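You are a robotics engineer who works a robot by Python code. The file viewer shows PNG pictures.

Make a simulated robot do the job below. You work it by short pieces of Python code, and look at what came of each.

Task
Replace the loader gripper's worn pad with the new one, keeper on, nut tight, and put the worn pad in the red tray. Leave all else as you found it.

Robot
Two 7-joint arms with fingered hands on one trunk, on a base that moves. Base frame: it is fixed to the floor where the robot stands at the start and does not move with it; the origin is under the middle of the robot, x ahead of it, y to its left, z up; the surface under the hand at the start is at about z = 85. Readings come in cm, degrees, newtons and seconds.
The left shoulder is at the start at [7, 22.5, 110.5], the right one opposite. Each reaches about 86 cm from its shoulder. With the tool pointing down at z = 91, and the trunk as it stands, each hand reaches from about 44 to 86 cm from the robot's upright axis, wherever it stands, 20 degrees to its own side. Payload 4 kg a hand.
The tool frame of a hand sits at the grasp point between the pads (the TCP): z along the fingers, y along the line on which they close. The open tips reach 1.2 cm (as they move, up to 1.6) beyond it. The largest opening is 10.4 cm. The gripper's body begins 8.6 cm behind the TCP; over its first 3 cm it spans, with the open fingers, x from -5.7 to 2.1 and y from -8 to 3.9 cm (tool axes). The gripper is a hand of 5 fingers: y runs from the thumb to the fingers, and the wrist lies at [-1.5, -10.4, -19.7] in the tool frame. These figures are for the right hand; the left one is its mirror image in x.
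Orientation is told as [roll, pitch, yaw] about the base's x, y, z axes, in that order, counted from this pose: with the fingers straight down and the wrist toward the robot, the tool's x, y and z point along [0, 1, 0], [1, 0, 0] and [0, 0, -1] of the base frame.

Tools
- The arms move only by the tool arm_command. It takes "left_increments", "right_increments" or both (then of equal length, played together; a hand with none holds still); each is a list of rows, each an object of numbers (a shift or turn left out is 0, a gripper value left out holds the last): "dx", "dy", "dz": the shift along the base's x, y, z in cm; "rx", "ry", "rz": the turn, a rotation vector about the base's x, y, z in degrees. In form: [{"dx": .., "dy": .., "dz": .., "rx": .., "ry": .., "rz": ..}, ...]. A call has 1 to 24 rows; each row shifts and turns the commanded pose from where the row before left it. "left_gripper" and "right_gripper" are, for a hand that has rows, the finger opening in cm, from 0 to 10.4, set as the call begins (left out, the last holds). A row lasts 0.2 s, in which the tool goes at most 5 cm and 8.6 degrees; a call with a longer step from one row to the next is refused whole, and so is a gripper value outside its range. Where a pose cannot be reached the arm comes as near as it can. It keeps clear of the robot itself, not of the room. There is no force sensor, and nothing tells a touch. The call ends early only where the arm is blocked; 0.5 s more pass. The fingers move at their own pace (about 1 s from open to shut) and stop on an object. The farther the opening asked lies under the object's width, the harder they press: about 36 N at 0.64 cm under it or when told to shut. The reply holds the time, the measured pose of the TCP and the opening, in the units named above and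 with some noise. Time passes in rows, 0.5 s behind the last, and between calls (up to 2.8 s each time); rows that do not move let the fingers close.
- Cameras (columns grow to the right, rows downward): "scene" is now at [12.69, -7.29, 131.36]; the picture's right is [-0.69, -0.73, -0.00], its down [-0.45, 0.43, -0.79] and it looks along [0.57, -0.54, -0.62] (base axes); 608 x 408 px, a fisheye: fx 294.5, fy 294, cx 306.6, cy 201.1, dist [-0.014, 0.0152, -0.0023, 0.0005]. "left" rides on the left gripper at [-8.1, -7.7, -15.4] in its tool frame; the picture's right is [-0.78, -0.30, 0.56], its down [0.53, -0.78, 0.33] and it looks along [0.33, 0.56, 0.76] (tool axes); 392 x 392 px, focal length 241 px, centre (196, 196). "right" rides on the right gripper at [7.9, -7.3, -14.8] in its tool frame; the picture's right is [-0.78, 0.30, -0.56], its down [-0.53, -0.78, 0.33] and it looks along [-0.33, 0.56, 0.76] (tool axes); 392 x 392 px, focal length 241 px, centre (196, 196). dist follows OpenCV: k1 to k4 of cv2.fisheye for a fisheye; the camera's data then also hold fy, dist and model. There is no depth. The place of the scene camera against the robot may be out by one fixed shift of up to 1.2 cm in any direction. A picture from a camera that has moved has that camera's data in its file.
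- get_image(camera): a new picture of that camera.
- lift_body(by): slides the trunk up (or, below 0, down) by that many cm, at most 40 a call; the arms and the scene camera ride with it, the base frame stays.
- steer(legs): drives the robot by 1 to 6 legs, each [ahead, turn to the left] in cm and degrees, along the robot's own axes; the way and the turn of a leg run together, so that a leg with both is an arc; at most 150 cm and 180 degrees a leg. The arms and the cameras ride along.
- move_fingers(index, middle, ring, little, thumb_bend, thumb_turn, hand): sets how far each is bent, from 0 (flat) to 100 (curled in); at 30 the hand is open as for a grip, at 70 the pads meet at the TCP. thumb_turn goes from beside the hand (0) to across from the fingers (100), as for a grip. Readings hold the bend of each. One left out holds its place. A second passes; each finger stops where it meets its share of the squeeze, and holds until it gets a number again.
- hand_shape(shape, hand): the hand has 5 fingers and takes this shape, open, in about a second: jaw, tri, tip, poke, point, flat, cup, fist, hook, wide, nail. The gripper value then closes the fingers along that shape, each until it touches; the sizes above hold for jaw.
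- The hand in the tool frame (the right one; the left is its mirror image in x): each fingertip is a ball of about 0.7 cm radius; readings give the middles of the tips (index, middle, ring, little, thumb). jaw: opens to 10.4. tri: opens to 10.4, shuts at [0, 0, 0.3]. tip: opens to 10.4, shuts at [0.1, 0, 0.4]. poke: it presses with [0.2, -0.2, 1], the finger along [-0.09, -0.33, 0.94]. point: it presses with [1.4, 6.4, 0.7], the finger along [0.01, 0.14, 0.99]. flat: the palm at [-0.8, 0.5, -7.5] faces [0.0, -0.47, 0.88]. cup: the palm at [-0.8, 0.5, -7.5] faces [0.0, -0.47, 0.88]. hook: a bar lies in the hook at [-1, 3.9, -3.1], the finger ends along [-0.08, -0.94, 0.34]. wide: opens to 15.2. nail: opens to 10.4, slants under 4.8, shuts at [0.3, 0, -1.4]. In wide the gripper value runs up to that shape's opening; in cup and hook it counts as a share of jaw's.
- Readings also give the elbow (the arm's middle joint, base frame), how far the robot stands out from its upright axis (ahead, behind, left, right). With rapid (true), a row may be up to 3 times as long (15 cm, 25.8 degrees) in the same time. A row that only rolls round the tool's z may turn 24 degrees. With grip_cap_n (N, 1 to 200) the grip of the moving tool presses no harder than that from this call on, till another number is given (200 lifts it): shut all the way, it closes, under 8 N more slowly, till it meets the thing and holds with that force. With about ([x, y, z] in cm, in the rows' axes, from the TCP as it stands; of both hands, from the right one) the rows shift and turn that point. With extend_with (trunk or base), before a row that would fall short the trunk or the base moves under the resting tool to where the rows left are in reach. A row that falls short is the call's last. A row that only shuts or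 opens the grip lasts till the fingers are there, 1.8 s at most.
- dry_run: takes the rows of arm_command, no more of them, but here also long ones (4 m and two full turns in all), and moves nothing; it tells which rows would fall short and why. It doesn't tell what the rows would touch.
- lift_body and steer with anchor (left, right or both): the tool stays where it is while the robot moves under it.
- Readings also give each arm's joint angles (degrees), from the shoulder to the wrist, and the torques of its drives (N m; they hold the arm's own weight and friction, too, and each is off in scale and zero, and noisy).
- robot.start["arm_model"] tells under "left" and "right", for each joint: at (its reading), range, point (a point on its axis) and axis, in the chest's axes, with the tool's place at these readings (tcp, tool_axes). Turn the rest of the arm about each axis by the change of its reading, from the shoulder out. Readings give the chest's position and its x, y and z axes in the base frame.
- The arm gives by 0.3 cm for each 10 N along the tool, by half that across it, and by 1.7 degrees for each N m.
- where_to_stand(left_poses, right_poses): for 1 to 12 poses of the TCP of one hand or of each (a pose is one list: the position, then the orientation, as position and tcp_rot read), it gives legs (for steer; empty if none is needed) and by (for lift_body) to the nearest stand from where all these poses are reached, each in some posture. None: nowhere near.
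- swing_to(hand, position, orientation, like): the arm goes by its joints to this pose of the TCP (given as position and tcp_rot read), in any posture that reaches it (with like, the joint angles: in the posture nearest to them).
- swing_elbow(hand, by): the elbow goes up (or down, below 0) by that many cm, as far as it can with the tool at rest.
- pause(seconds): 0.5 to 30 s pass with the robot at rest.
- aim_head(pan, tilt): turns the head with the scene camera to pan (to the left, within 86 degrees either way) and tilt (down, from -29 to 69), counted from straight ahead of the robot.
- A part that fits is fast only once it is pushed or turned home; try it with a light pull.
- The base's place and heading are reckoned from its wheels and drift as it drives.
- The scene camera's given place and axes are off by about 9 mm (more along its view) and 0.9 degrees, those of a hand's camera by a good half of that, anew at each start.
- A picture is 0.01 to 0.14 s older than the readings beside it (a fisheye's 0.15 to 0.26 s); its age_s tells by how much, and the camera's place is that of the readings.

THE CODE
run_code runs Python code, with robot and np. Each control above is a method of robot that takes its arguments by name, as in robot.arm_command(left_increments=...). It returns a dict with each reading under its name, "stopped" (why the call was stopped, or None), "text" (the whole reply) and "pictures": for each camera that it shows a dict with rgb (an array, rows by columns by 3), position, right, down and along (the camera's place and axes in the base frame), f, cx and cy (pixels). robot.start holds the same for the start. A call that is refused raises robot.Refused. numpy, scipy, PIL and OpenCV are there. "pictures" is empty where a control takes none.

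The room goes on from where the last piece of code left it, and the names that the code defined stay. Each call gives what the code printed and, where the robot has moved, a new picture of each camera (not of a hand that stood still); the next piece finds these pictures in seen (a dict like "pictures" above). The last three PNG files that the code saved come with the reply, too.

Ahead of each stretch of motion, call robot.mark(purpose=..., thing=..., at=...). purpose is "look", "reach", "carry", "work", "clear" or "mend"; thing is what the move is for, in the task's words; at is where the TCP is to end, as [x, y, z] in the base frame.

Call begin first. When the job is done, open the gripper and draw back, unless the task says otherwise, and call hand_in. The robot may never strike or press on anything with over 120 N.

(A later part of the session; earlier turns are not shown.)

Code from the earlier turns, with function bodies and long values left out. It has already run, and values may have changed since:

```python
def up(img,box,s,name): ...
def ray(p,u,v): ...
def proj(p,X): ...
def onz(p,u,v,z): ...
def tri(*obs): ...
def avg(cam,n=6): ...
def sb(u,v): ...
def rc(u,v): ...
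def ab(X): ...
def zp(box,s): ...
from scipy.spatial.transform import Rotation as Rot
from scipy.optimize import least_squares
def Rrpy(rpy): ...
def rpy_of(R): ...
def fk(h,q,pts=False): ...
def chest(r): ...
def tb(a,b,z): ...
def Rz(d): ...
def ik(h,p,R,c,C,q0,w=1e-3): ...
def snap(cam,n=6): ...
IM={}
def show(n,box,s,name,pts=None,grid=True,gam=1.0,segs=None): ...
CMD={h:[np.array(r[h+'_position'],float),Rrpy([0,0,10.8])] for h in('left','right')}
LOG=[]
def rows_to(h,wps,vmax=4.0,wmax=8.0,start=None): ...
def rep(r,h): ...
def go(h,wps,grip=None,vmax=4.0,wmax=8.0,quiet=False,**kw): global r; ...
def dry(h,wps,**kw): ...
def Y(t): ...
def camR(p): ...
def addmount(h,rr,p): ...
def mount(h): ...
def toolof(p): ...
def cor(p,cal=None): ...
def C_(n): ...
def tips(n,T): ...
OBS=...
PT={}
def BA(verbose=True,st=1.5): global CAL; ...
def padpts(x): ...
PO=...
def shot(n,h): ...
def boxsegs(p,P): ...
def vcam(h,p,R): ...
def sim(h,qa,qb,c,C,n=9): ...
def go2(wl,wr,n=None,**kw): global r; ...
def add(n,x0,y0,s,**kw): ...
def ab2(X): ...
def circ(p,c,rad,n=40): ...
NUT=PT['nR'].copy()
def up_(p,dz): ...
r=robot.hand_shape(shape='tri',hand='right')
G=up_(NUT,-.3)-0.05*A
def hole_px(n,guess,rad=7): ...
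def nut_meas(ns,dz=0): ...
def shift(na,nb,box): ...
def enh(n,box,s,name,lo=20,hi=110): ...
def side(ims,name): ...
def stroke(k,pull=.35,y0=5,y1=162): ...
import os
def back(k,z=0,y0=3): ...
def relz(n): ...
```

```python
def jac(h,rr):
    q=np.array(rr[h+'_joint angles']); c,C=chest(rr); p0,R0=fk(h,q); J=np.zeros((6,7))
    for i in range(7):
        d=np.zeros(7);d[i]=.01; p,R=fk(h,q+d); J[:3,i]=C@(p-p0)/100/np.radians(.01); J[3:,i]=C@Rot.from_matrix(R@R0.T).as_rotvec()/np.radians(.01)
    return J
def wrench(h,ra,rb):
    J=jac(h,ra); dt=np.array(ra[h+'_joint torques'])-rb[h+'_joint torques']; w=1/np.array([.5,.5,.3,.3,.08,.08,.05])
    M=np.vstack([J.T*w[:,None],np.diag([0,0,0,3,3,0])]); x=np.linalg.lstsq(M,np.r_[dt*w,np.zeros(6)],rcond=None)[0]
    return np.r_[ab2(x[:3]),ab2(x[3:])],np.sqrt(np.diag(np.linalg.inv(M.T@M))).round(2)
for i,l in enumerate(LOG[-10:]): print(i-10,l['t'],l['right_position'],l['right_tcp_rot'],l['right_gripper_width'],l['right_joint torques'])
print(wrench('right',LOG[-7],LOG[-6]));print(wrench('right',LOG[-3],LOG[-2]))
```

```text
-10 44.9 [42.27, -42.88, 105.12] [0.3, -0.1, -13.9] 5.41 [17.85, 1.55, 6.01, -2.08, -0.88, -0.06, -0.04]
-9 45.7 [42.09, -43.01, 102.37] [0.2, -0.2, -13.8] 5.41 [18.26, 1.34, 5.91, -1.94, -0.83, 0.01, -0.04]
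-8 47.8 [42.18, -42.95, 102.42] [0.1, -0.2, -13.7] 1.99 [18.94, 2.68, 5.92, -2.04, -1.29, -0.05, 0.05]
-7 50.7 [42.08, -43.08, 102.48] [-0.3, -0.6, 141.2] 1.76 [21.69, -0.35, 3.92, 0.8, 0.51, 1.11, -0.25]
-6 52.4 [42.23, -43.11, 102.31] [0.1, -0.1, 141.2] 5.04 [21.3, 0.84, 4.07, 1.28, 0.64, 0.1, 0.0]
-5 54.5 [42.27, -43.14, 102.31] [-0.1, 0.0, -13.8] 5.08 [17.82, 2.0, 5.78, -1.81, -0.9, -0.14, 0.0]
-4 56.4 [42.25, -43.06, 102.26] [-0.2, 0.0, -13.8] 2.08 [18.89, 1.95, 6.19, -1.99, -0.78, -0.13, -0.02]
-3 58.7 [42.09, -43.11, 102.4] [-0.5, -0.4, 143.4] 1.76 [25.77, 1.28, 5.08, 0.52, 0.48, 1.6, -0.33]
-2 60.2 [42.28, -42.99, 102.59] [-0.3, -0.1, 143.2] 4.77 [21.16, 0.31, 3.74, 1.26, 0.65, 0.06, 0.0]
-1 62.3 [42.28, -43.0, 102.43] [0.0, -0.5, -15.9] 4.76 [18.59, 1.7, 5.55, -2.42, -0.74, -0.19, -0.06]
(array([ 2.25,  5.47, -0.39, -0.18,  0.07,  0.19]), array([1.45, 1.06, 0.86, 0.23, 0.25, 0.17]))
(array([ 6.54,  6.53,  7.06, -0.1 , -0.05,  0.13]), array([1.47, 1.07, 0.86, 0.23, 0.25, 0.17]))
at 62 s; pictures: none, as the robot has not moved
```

```python
dry('right',[(G,Y(165)),(G,Y(80)),(G,Y(-15))])
def back(k,z=0,y0=-15):
    go('right',[(None,None,1)],grip=4.8,quiet=True)
    go('right',[(up_(G,z),Y(y0),8)],quiet=True)
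    shot(f'Rb{k}','right')
def stroke(k,pull=.4,y1=164):
    go('right',[(None,None,1)],grip=0,grip_cap_n=25,quiet=True)
    go('right',[(up_(CMD['right'][0],pull),Y(y1),9)],quiet=True)
    e=r['right_position'][2]-CMD['right'][0][2]; print('stroke',k,'zerr',round(e,2),r['right_joint torques'],r['right_gripper_width'],r['stopped'])
    shot(f'Se{k}','scene'); return e,r['right_joint torques'][0]
for k in (3,4,5):
    if k>3: back(k-1); print(relz(f'Rb{k-1}'))
    e,t=stroke(k)
    if r['stopped'] or t<23.3: break
side([show(n,(228,170,288,230),10,'a.png',gam=.6) for n in('Se2',f'Se{k}')],'a.png')
```

```text
every row is in reach
right fingertips at the last pose, as now bent (base frame): [[45.3, -44.0, 102.0], [44.3, -45.5, 102.0], [40.3, -44.7, 108.0], [39.5, -45.6, 108.6], [39.6, -41.2, 102.1]]
stroke 3 zerr -0.23 [24.68, 1.43, 4.63, 0.35, 0.49, 1.43, -0.29] 1.97 None
(array([0.99, 0.76]), np.float64(0.089))
stroke 4 zerr -0.14 [25.44, 0.51, 5.37, -0.04, 0.97, 1.16, -0.24] 2.24 None
(array([1.81, 0.48]), np.float64(0.205))
stroke 5 zerr -0.27 [24.08, 1.63, 4.36, -0.74, 0.31, 1.33, -0.26] 1.98 None
at 81 s; pictures: scene, right, a.png
```

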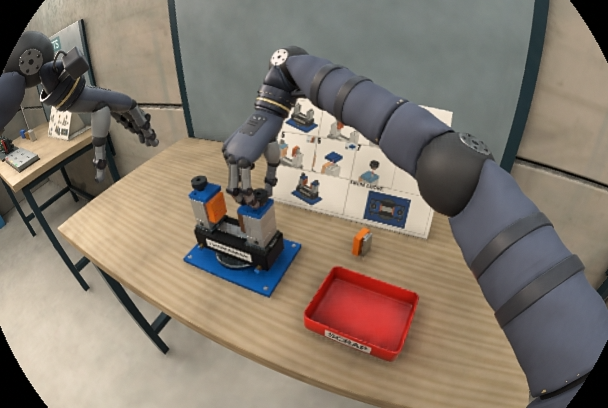

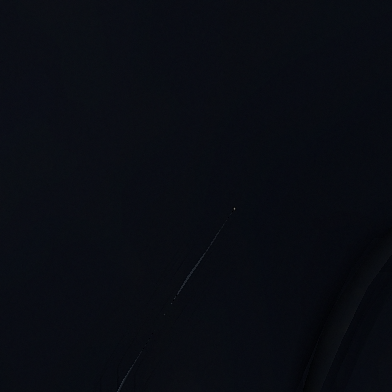

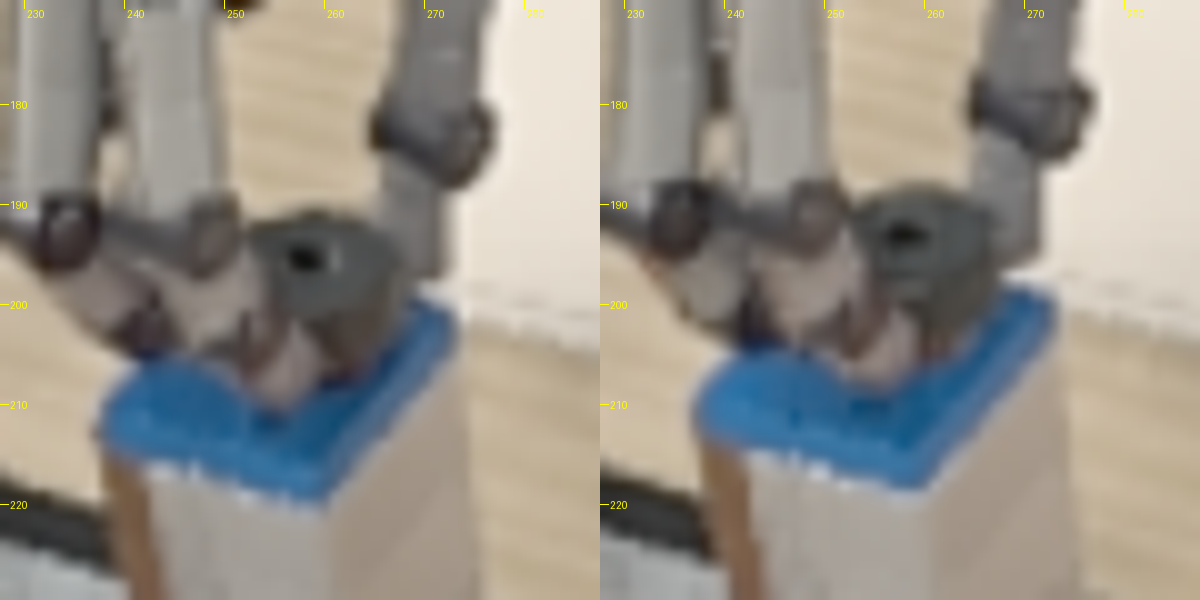

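```python
TURN=155+157+161+179+179
def run_strokes(k0,k1):
    global TURN
    for k in range(k0,k1+1):
        back(k-1,z=TURN/360*.11); print(relz2(f'Rb{k-1}',TURN/360*.11))
        e,t=stroke(k); TURN+=179
        if r['stopped'] or t<23.0: break
    return k
def relz2(n,z):
    p=C_(n); h=hole_px(n,proj(p,up_(NUT,z)),6); k=hole_px(n,proj(p,PT['pR']),4)
    d=(h-k)-(proj(p,NUT)-proj(p,PT['pR'])); e=proj(p,up_(NUT,1))-proj(p,NUT); return d.round(2),round(d@e/(e@e),3)
k=run_strokes(6,8)
side([show(n,(228,170,288,230),10,'a.png',gam=.6) for n in('Se5',f'Se{k}')],'a.png')
show(f'Rb{k-1}',(150,195,230,285),10,'b.png',gam=.6)
```

```text
(array([ 2.42, -0.11]), np.float64(0.311))
stroke 6 zerr -0.43 [25.34, 0.89, 5.42, -0.63, 0.97, 1.35, -0.26] 1.92 None
(array([2.32, 0.33]), np.float64(0.28))
stroke 7 zerr -0.42 [23.77, 1.31, 4.27, -0.91, 0.41, 1.08, -0.24] 2.04 None
(array([ 3.11, -0.34]), np.float64(0.415))
stroke 8 zerr -0.44 [24.51, 3.01, 5.11, -1.47, 0.39, 1.35, -0.28] 1.96 None
at 108 s; pictures: scene, a.png, b.png
```

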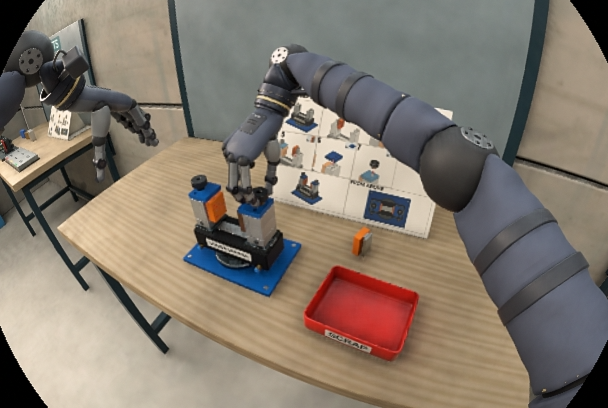

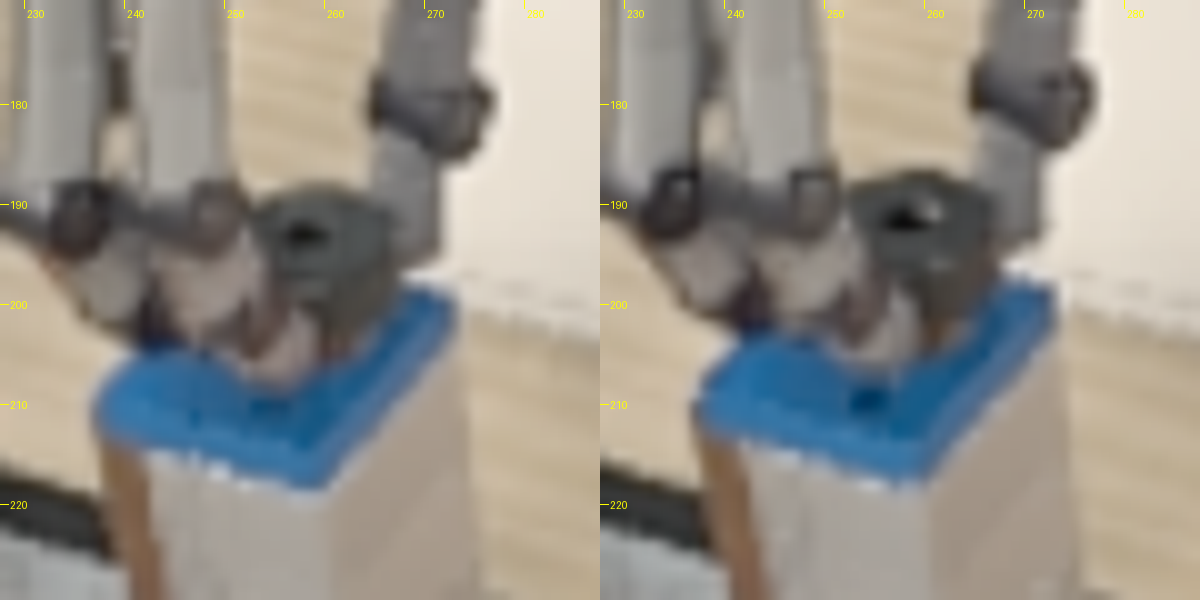

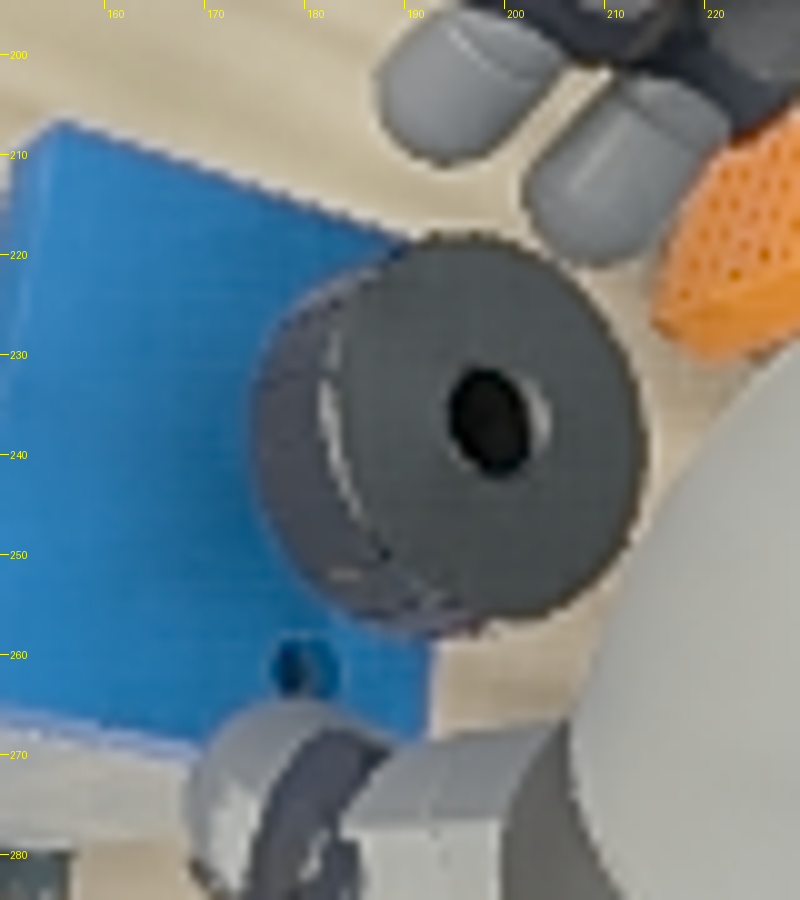

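```python
k=run_strokes(9,12)
side([show(n,(228,170,288,230),10,'a.png',gam=.6) for n in('Se8',f'Se{k}')],'a.png')
show(f'Rb{k-1}',(150,195,230,285),10,'b.png',gam=.6); print(TURN); rep(r,'right')
```

```text
(array([ 3.34, -0.99]), np.float64(0.468))
stroke 9 zerr -0.06 [21.5, 2.0, 4.15, -0.84, 0.52, 0.86, -0.16] 1.9 None
1547
right t 117.0 stop None pos [ 42.06 -43.17 103.11] err [-0.18 -0.1  -0.06] rot [0.1, 0.0, 145.2] rerr [-0.1  0.1 -0. ] w 1.9 
   q [100.0, -2.0, -82.6, 32.4, 127.4, -105.4, -89.9] tq [21.5, 2.0, 4.15, -0.84, 0.52, 0.86, -0.16] elb [28.95, -67.97, 116.4] chest z 110.39
at 117 s; pictures: scene, right, a.png, b.png
```

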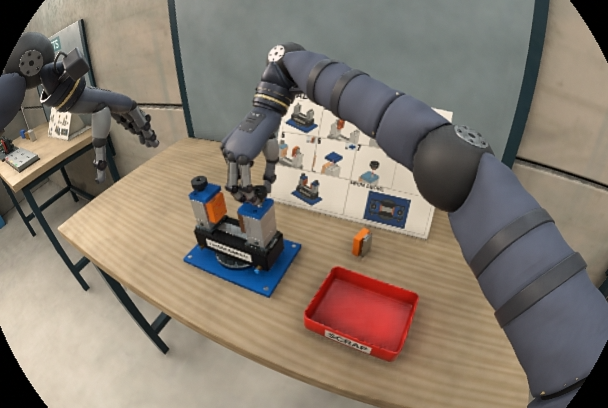

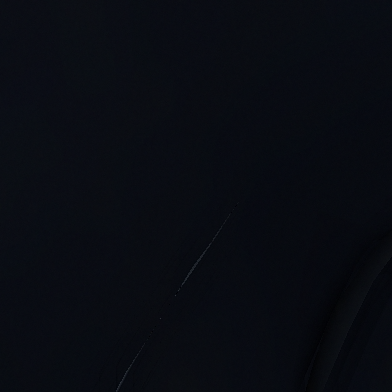

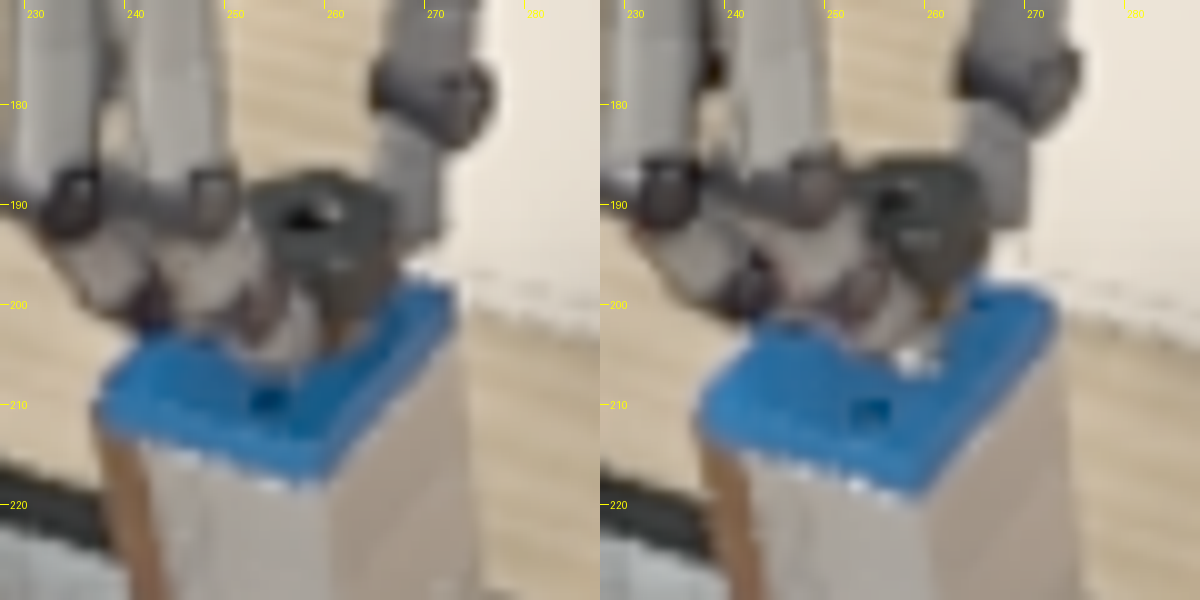

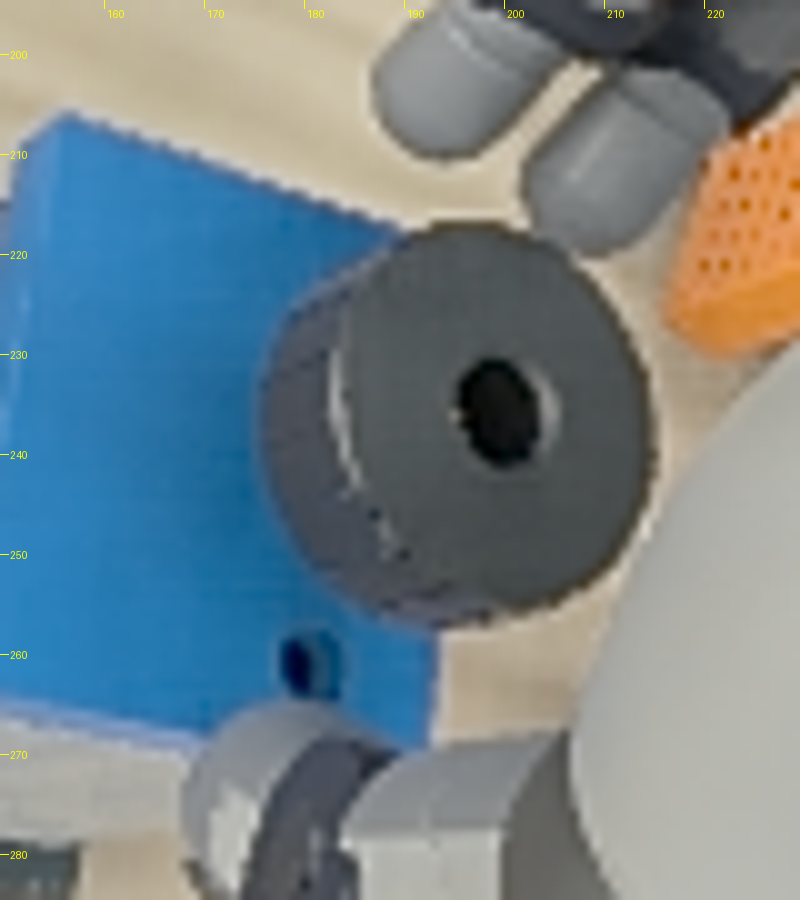

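```python
BA(False)
s=least_squares(lambda x:np.concatenate([proj(C_(n),padpts(x)(*k))-uv for n,k,uv in PO]),[85.5,-65,85,48,4,1.4,5]);print(s.x.round(2))
NFREE=CMD['right'][0].copy(); print(ab2(NFREE))
NS=tb(62,-58,86.75)
robot.mark(purpose='carry',thing='nut',at=NS.round(1).tolist())
go('right',[(up_(NFREE,.8),None,1),(up_(NFREE,2.5),Y(160),1),(tb(56,-36,106),Y(130)),(tb(61,-55,95),Y(85)),(up_(NS,1.5),Y(80),3)])
shot('R20','right');shot('L20','left');shot('S20','scene')
show('R20',(150,195,230,285),10,'a.png',gam=.6);show('L20',(295,75,385,175),12,'b.png',gam=.7);show('S20',(415,225,495,305),12,'c.png',gam=.7)
```

```text
scene [-0.21  0.57  0.83 -0.39  0.08  1.28] [0.21 0.23 0.13 0.22 0.19 0.11]
left [ 0.04  0.32 -0.05  0.13  0.34 -0.03] [0.09 0.08 0.1  0.14 0.17 0.1 ]
right [ 0.27  0.03 -2.02 -0.04 -0.21 -0.01] [0.07 0.06 0.1  0.12 0.13 0.08]
rms 0.28 [('kFR', 'L5', [-1.0, 0.9]), ('kFR', 'R10', [2.7, 0.4]), ('tip', 'R2', [-0.3, 1.4]), ('tip', 'R2', [-0.9, 1.0]), ('tip', 'R3', [0.9, 0.4]), ('tip', 'R3', [-1.4, 0.3]), ('tip', 'L2', [-0.9, 0.1]), ('tip', 'L2', [-0.1, -1.1])]
[ 86.19 -64.33  84.52  46.63   4.05   1.51   4.82]
[ 53.87 -27.16 103.17]
right t 120.7 stop None pos [ 40.06 -74.74  88.14] err [ 0.06  0.15 -0.11] rot [0.0, 0.2, 61.2] rerr [-0.2  0.1 -0. ] w 2.01 
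   q [90.1, 74.9, -94.8, 111.8, 98.7, -50.1, -17.6] tq [11.73, 0.62, 6.96, 0.24, 0.02, 0.67, 0.03] elb [13.95, -106.13, 110.37] chest z 110.46
at 121 s; pictures: scene, right, a.png, b.png, c.png
```

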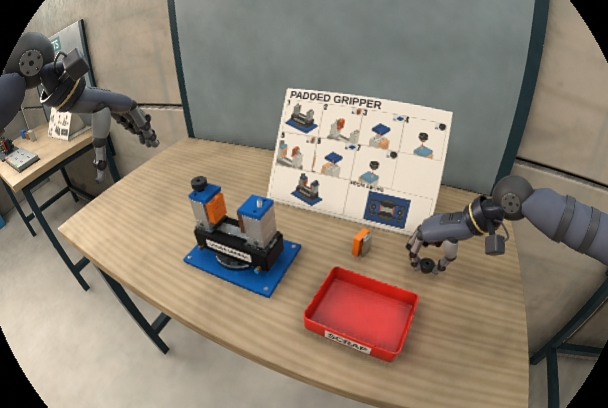

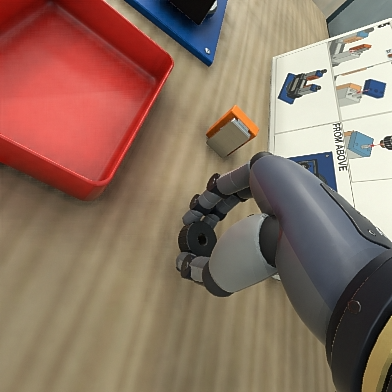

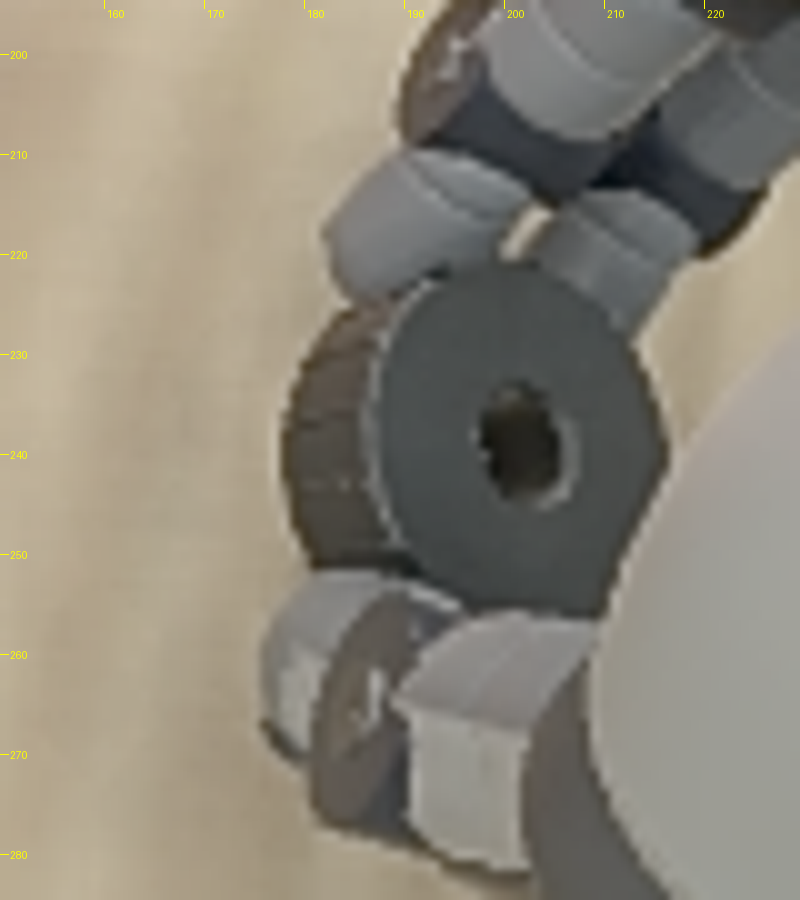

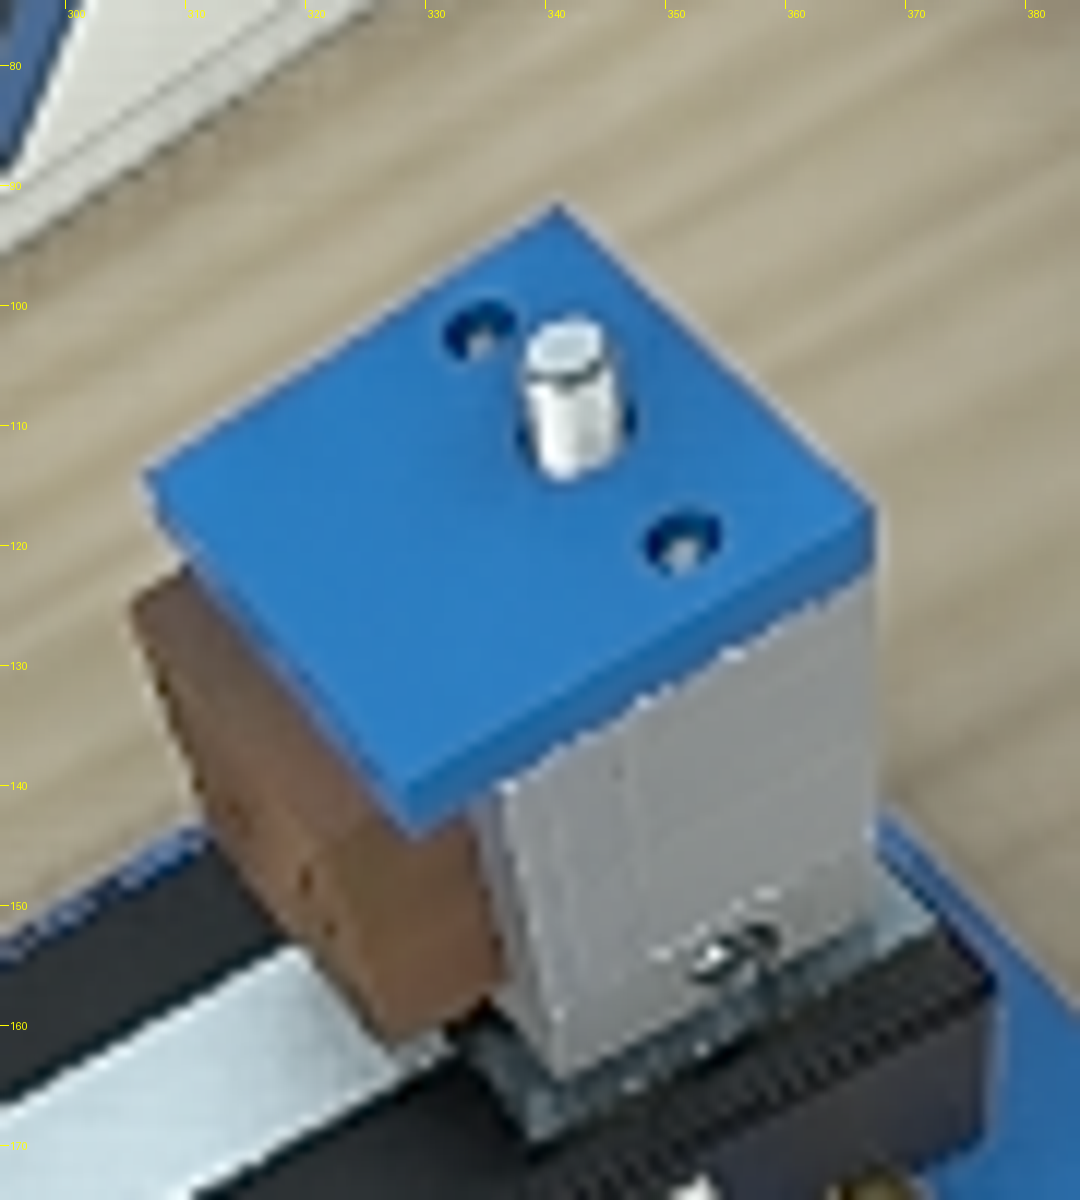

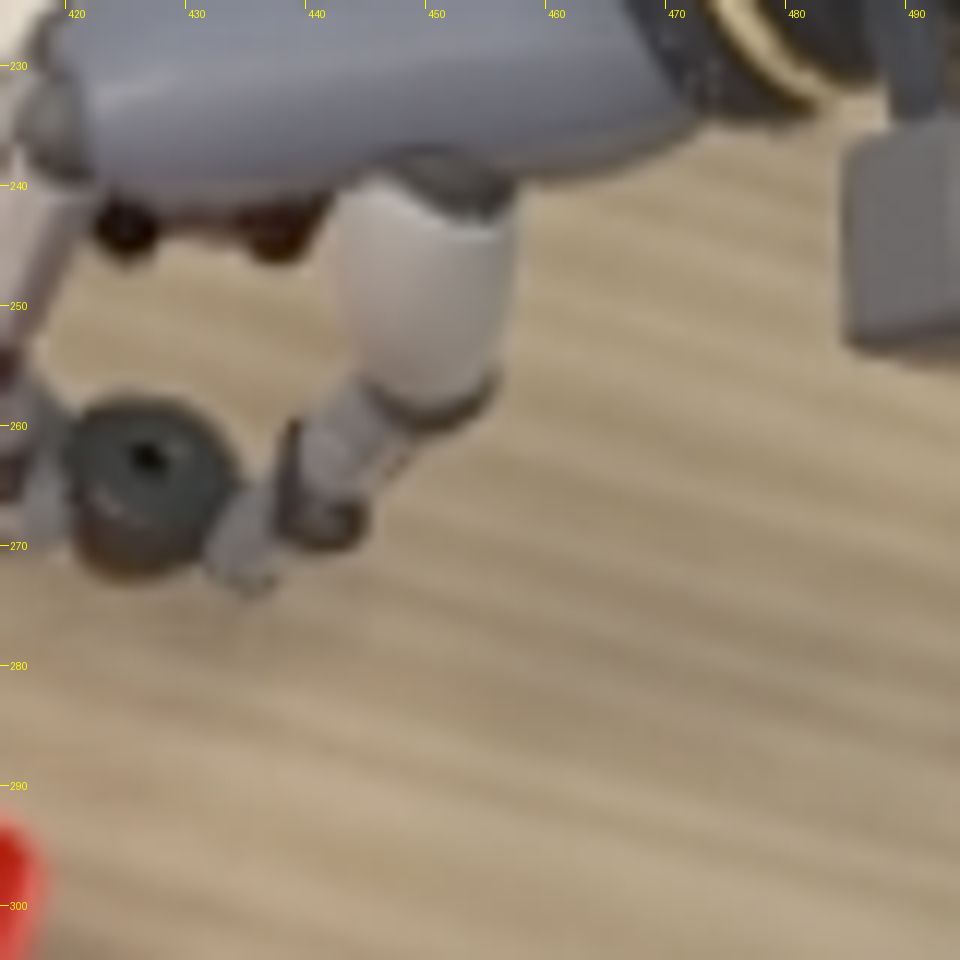

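```python
del OBS['kFR']['R10']
show('R20',(185,25,275,170),8,'a.png',gam=.8)
print(r['right_fingertips'])
```

```text
[[0.82, 1.47, 0.33], [-0.91, 1.83, 0.39], [-2.51, -0.39, -6.65], [-3.75, -0.46, -7.12], [-0.14, -2.01, 0.25]]
at 121 s; pictures: a.png
```

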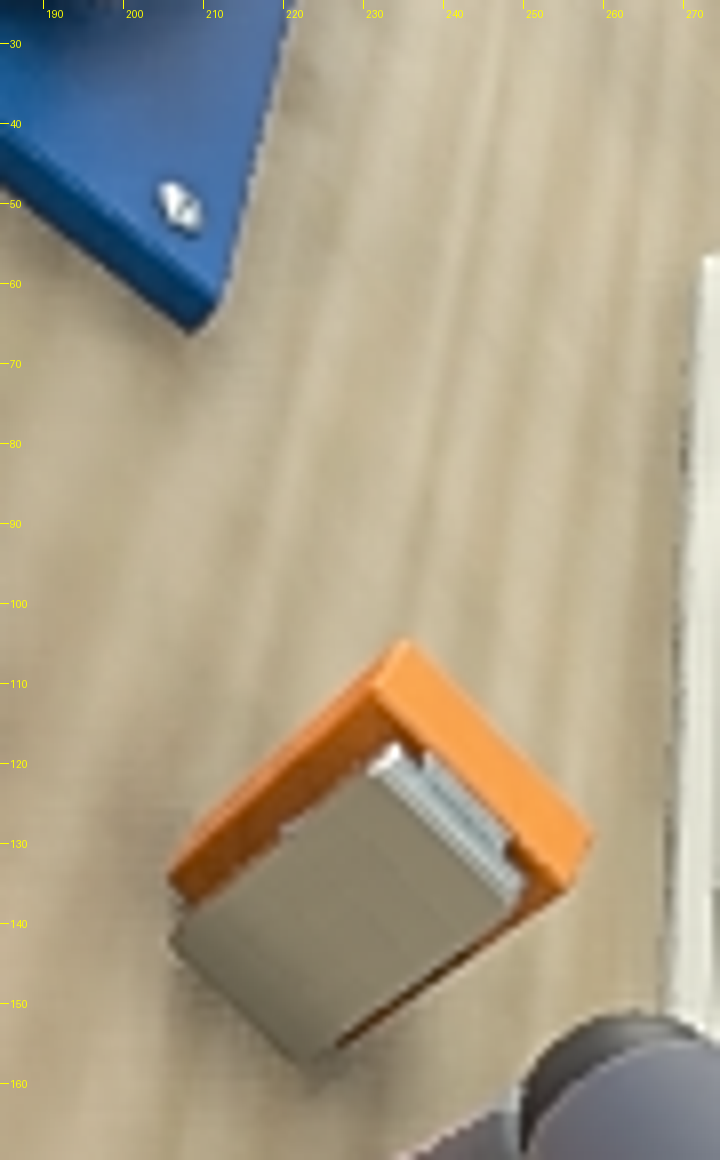

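```python
add('R20',185,25,8,sBR=(180,206)); BA(False)
def Z(n,x0,y0,s,L): return [(n,k,(x0+(u+.5)/s-.5,y0+(v+.5)/s-.5)) for k,(u,v) in L]
PO2=Z('R20',185,25,8,[((1,1,1),(372,686)),((-1,1,1),(406,636)),((-1,-1,1),(597,836)),((1,-1,1),(570,888)),((1,1,0),(167,881))])+Z('R9',125,295,9,[((-1,1,1),(276,236)),((1,1,1),(247,339)),((-1,-1,1),(482,305)),((1,-1,1),(455,414)),((-1,1,0),(163,218)),((1,1,0),(134,312))])+Z('S5',335,205,14,[((-1,1,1),(272,460)),((1,1,1),(350,495)),((-1,-1,1),(408,298)),((1,-1,1),(490,352)),((-1,1,0),(240,675)),((1,1,0),(318,718))])
s=least_squares(lambda x:np.concatenate([proj(C_(n),padpts(x)(*k))-uv for n,k,uv in PO2]),[64.5,-43.5,85,162,4,1.4,5]);print(s.x.round(2),s.fun.round(1)); PAD2=s.x
tp,tR=toolof(IM['R20']);tp2=np.array(r['right_position'])
X,e=tri((C_('R20'),150+522/10-.5,195+445/10-.5),(C_('S20'),415+148/12-.5,225+457/12-.5)); print('nut top in tool',(tR.T@(X-tp)).round(2),e,tp,tp2)
```

```text
scene [-0.19  0.53  0.81 -0.43  0.05  1.3 ] [0.21 0.23 0.13 0.22 0.19 0.11]
left [ 0.02  0.27 -0.1   0.06  0.37 -0.03] [0.09 0.08 0.1  0.14 0.17 0.09]
right [ 0.29  0.04 -2.03 -0.05 -0.27  0.03] [0.07 0.06 0.1  0.12 0.12 0.08]
rms 0.18 [('tip', 'R2', [-0.2, 1.3]), ('tip', 'R2', [-0.8, 0.8]), ('tip', 'R3', [1.0, 0.3]), ('tip', 'R3', [-1.3, 0.2]), ('tip', 'L2', [-0.2, -1.2])]
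[ 64.8  -43.42  85.12 163.1    3.94   1.48   4.78] [ 0.4  0.5  0.2  0.1  0.1 -0.2  0.3  0.6  0.1 -0.5  0.  -0.1 -0.4 -0.1
 -0.3  0.4 -0.3 -0.6 -0.3  0.2 -0.7  0.1 -0.4 -0.8  0.2 -0.2 -0.1  0.6
  0.  -0.4 -0.1  0.1  0.1  0.1]
nut top in tool [-0.54  0.1  -0.43] [0.05, 0.05] [ 39.89814049 -74.75690082  88.12365413] [ 40.06 -74.74  88.14]
at 121 s; pictures: none, as the robot has not moved
```

```python
NS=tb(62,-58,86.85)
go('right',[(up_(NS,.5),None,1),(NS,None,2)])
shot('R21','right')
robot.mark(purpose='clear',thing='nut',at=up_(NS,6).round(1).tolist())
go('right',[(None,None,1)],grip=5.4,quiet=True)
go('right',[(up_(NS,4),None,2)],quiet=True)
shot('R22','right');shot('S22','scene')
side([show(n,(150,195,230,285),9,'a.png',gam=.6) for n in('R21','R22')],'a.png');show('S22',(400,235,460,295),12,'b.png',gam=.6)
```

```text
right t 121.5 stop None pos [ 39.87 -74.81  86.72] err [-0.13  0.08 -0.13] rot [0.0, 0.2, 61.2] rerr [-0.2  0.1 -0. ] w 2.01 
   q [88.4, 74.8, -95.3, 111.5, 97.9, -48.3, -18.2] tq [11.25, 0.19, 6.9, -0.07, 0.06, 0.84, -0.02] elb [14.03, -105.96, 109.84] chest z 110.46
at 125 s; pictures: scene, right, a.png, b.png
```

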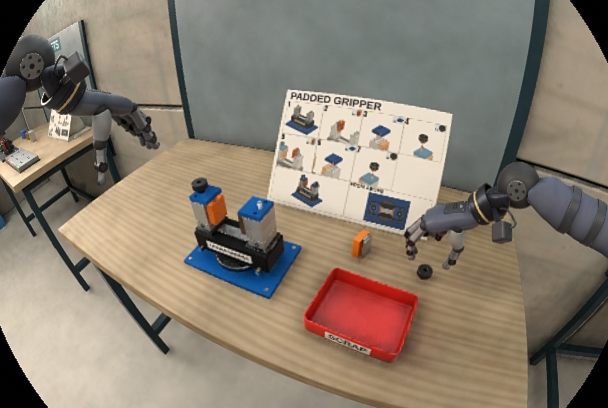

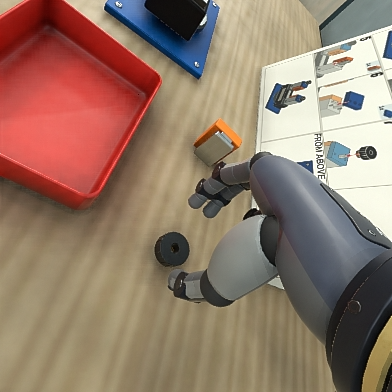

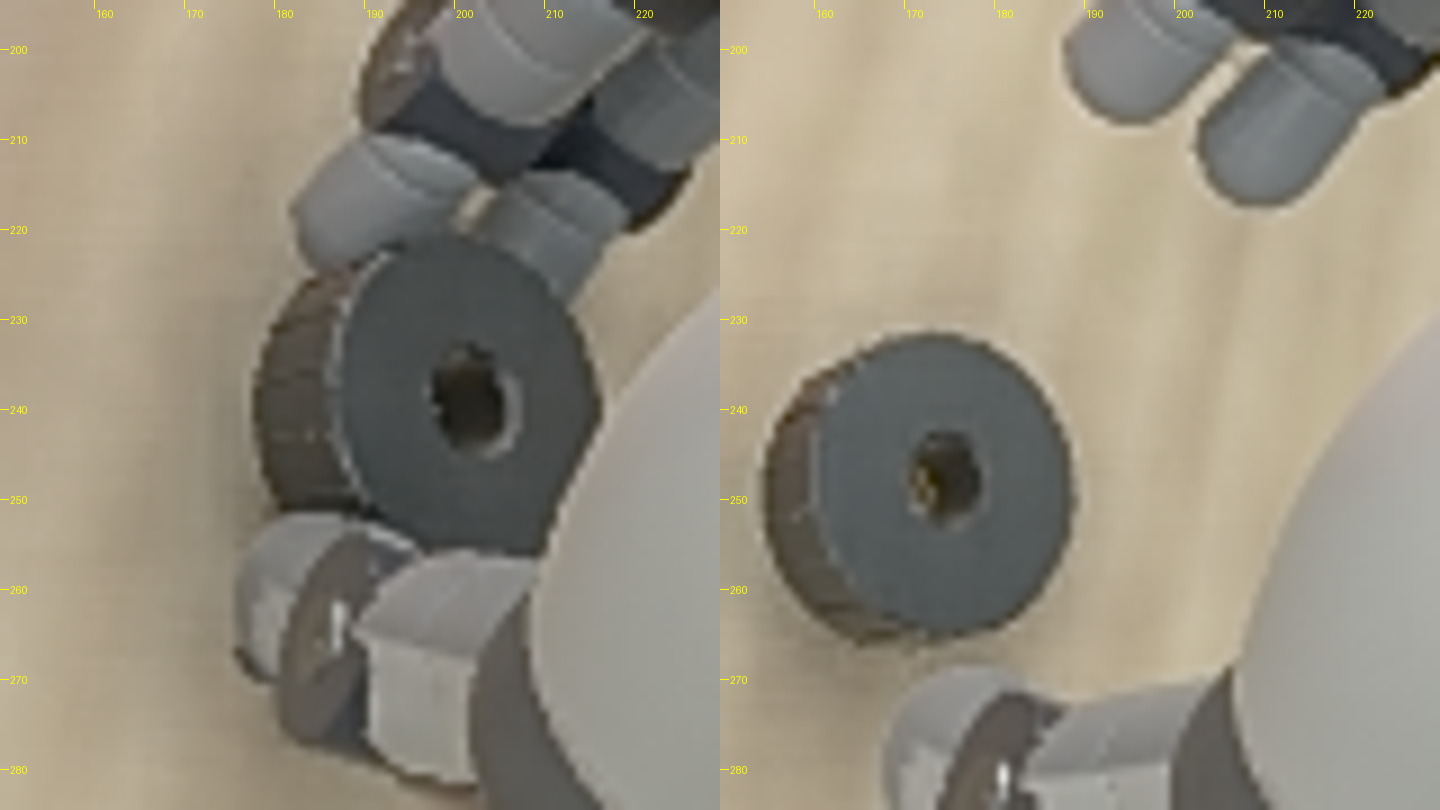

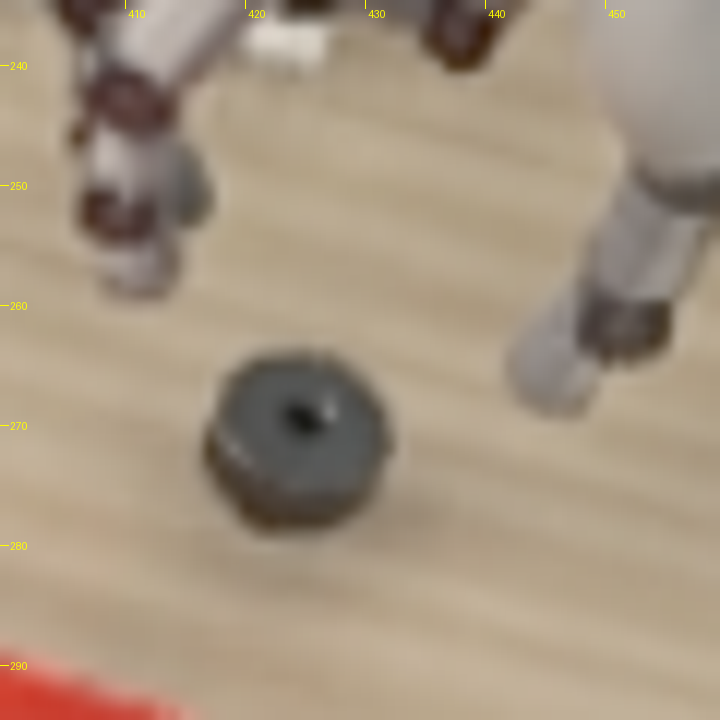

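```python
add('L20',295,75,12,pR=(683,542),pRb=(480,333),kFL=(407,800),kBL=(141,476),kFR=(875,510),kBR=(557,202),fFRt=(870,574),stud=(565,347))
FY=-0.8
KP=tb(53.88,-26.2,100.5)
robot.mark(purpose='reach',thing='keeper',at=KP.round(1).tolist())
go('right',[(tb(60,-53,98),Y(72)),(tb(55,-33,107),Y(25)),(up_(KP,3),Y(FY))],grip=7.0)
shot('R23','right')
show('R23',(125,180,245,305),9,'a.png',gam=.7,pts=[proj(C_('R23'),PT[k]) for k in('kFL','kBL','kFR','pR')]); print(r['right_fingertips'])
```

```text
right t 128.0 stop None pos [ 42.59 -42.25 103.36] err [ 0.03 -0.08 -0.14] rot [-0.2, 0.1, -19.7] rerr [-0.2  0.2 -0.1] w 6.91 
   q [112.8, 2.1, -97.4, 77.9, 77.7, -97.9, 102.5] tq [18.48, 2.78, 5.33, -2.41, -0.91, 0.0, -0.02] elb [27.94, -70.76, 122.97] chest z 110.43
[[0.9, 4.23, 0.41], [-0.83, 4.19, 0.38], [-2.51, -0.66, -5.48], [-3.65, -0.77, -6.19], [0.05, -4.28, 0.26]]
at 128 s; pictures: scene, right, a.png
```

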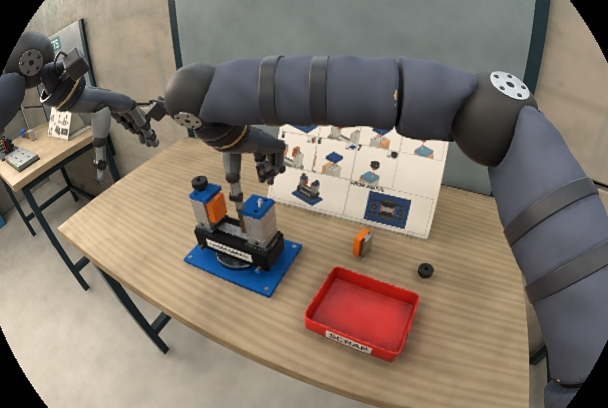

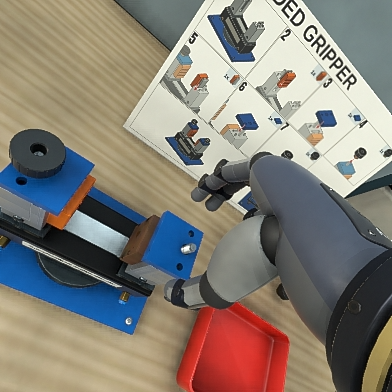

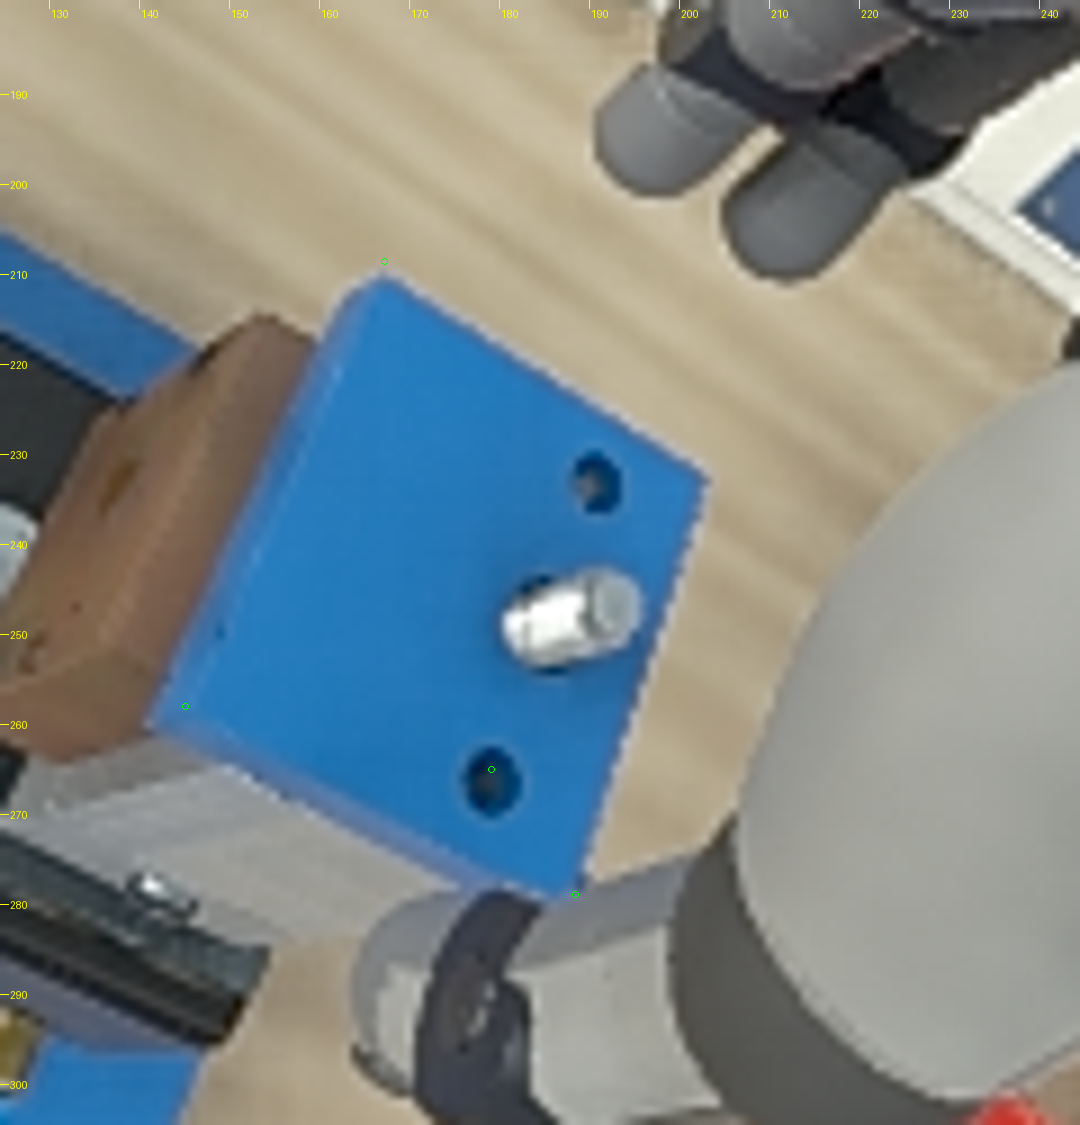

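```python
add('R23',125,180,9,pR=(491,781),pRb=(597,483),kBL=(386,274),kBR=(712,480),stud=(612,607))
KP=tb(53.85,-26.2,100.52)
go('right',[(KP,None,2)],quiet=True)
go('right',[(None,None,1)],grip=0,grip_cap_n=18); print(r['right_fingertips'])
shot('R24','right');shot('L24','left')
robot.mark(purpose='work',thing='keeper',at=up_(KP,3).round(1).tolist())
go('right',[(up_(KP,.9),None,3)]); print(r['right_fingertips'])
shot('R25','right');shot('L25','left')
side([show(n,(135,185,235,300),8,'a.png',gam=.7) for n in('R24','R25')],'a.png');side([show(n,(295,65,385,165),9,'b.png',gam=.7) for n in('L24','L25')],'b.png')
```

```text
right t 130.5 stop None pos [ 42.49 -42.01 100.32] err [-0.04  0.15 -0.2 ] rot [-0.2, 0.1, -19.6] rerr [-0.2  0.2  0. ] w 4.39 
   q [110.8, 2.0, -99.7, 79.7, 76.5, -95.6, 105.1] tq [18.16, 2.13, 5.66, -2.56, -0.72, -0.1, -0.05] elb [27.91, -70.66, 122.06] chest z 110.35
[[0.96, 2.9, 0.37], [-0.89, 2.85, 0.39], [-2.44, -0.7, -6.03], [-3.62, -0.79, -6.69], [-0.05, -3.11, 0.22]]
right t 131.6 stop None pos [ 42.73 -42.   101.22] err [ 0.2   0.16 -0.2 ] rot [-0.2, 0.1, -19.6] rerr [-0.2  0.2  0. ] w 4.26 
   q [111.4, 2.0, -99.0, 79.1, 76.9, -96.2, 104.2] tq [18.55, 2.01, 5.52, -2.94, -0.85, -0.17, -0.02] elb [27.99, -70.65, 122.02] chest z 110.35
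[[0.96, 2.9, 0.37], [-0.88, 2.88, 0.31], [-2.48, -0.48, -6.47], [-3.71, -0.54, -7.02], [-0.05, -3.11, 0.22]]
at 132 s; pictures: scene, right, a.png, b.png
```

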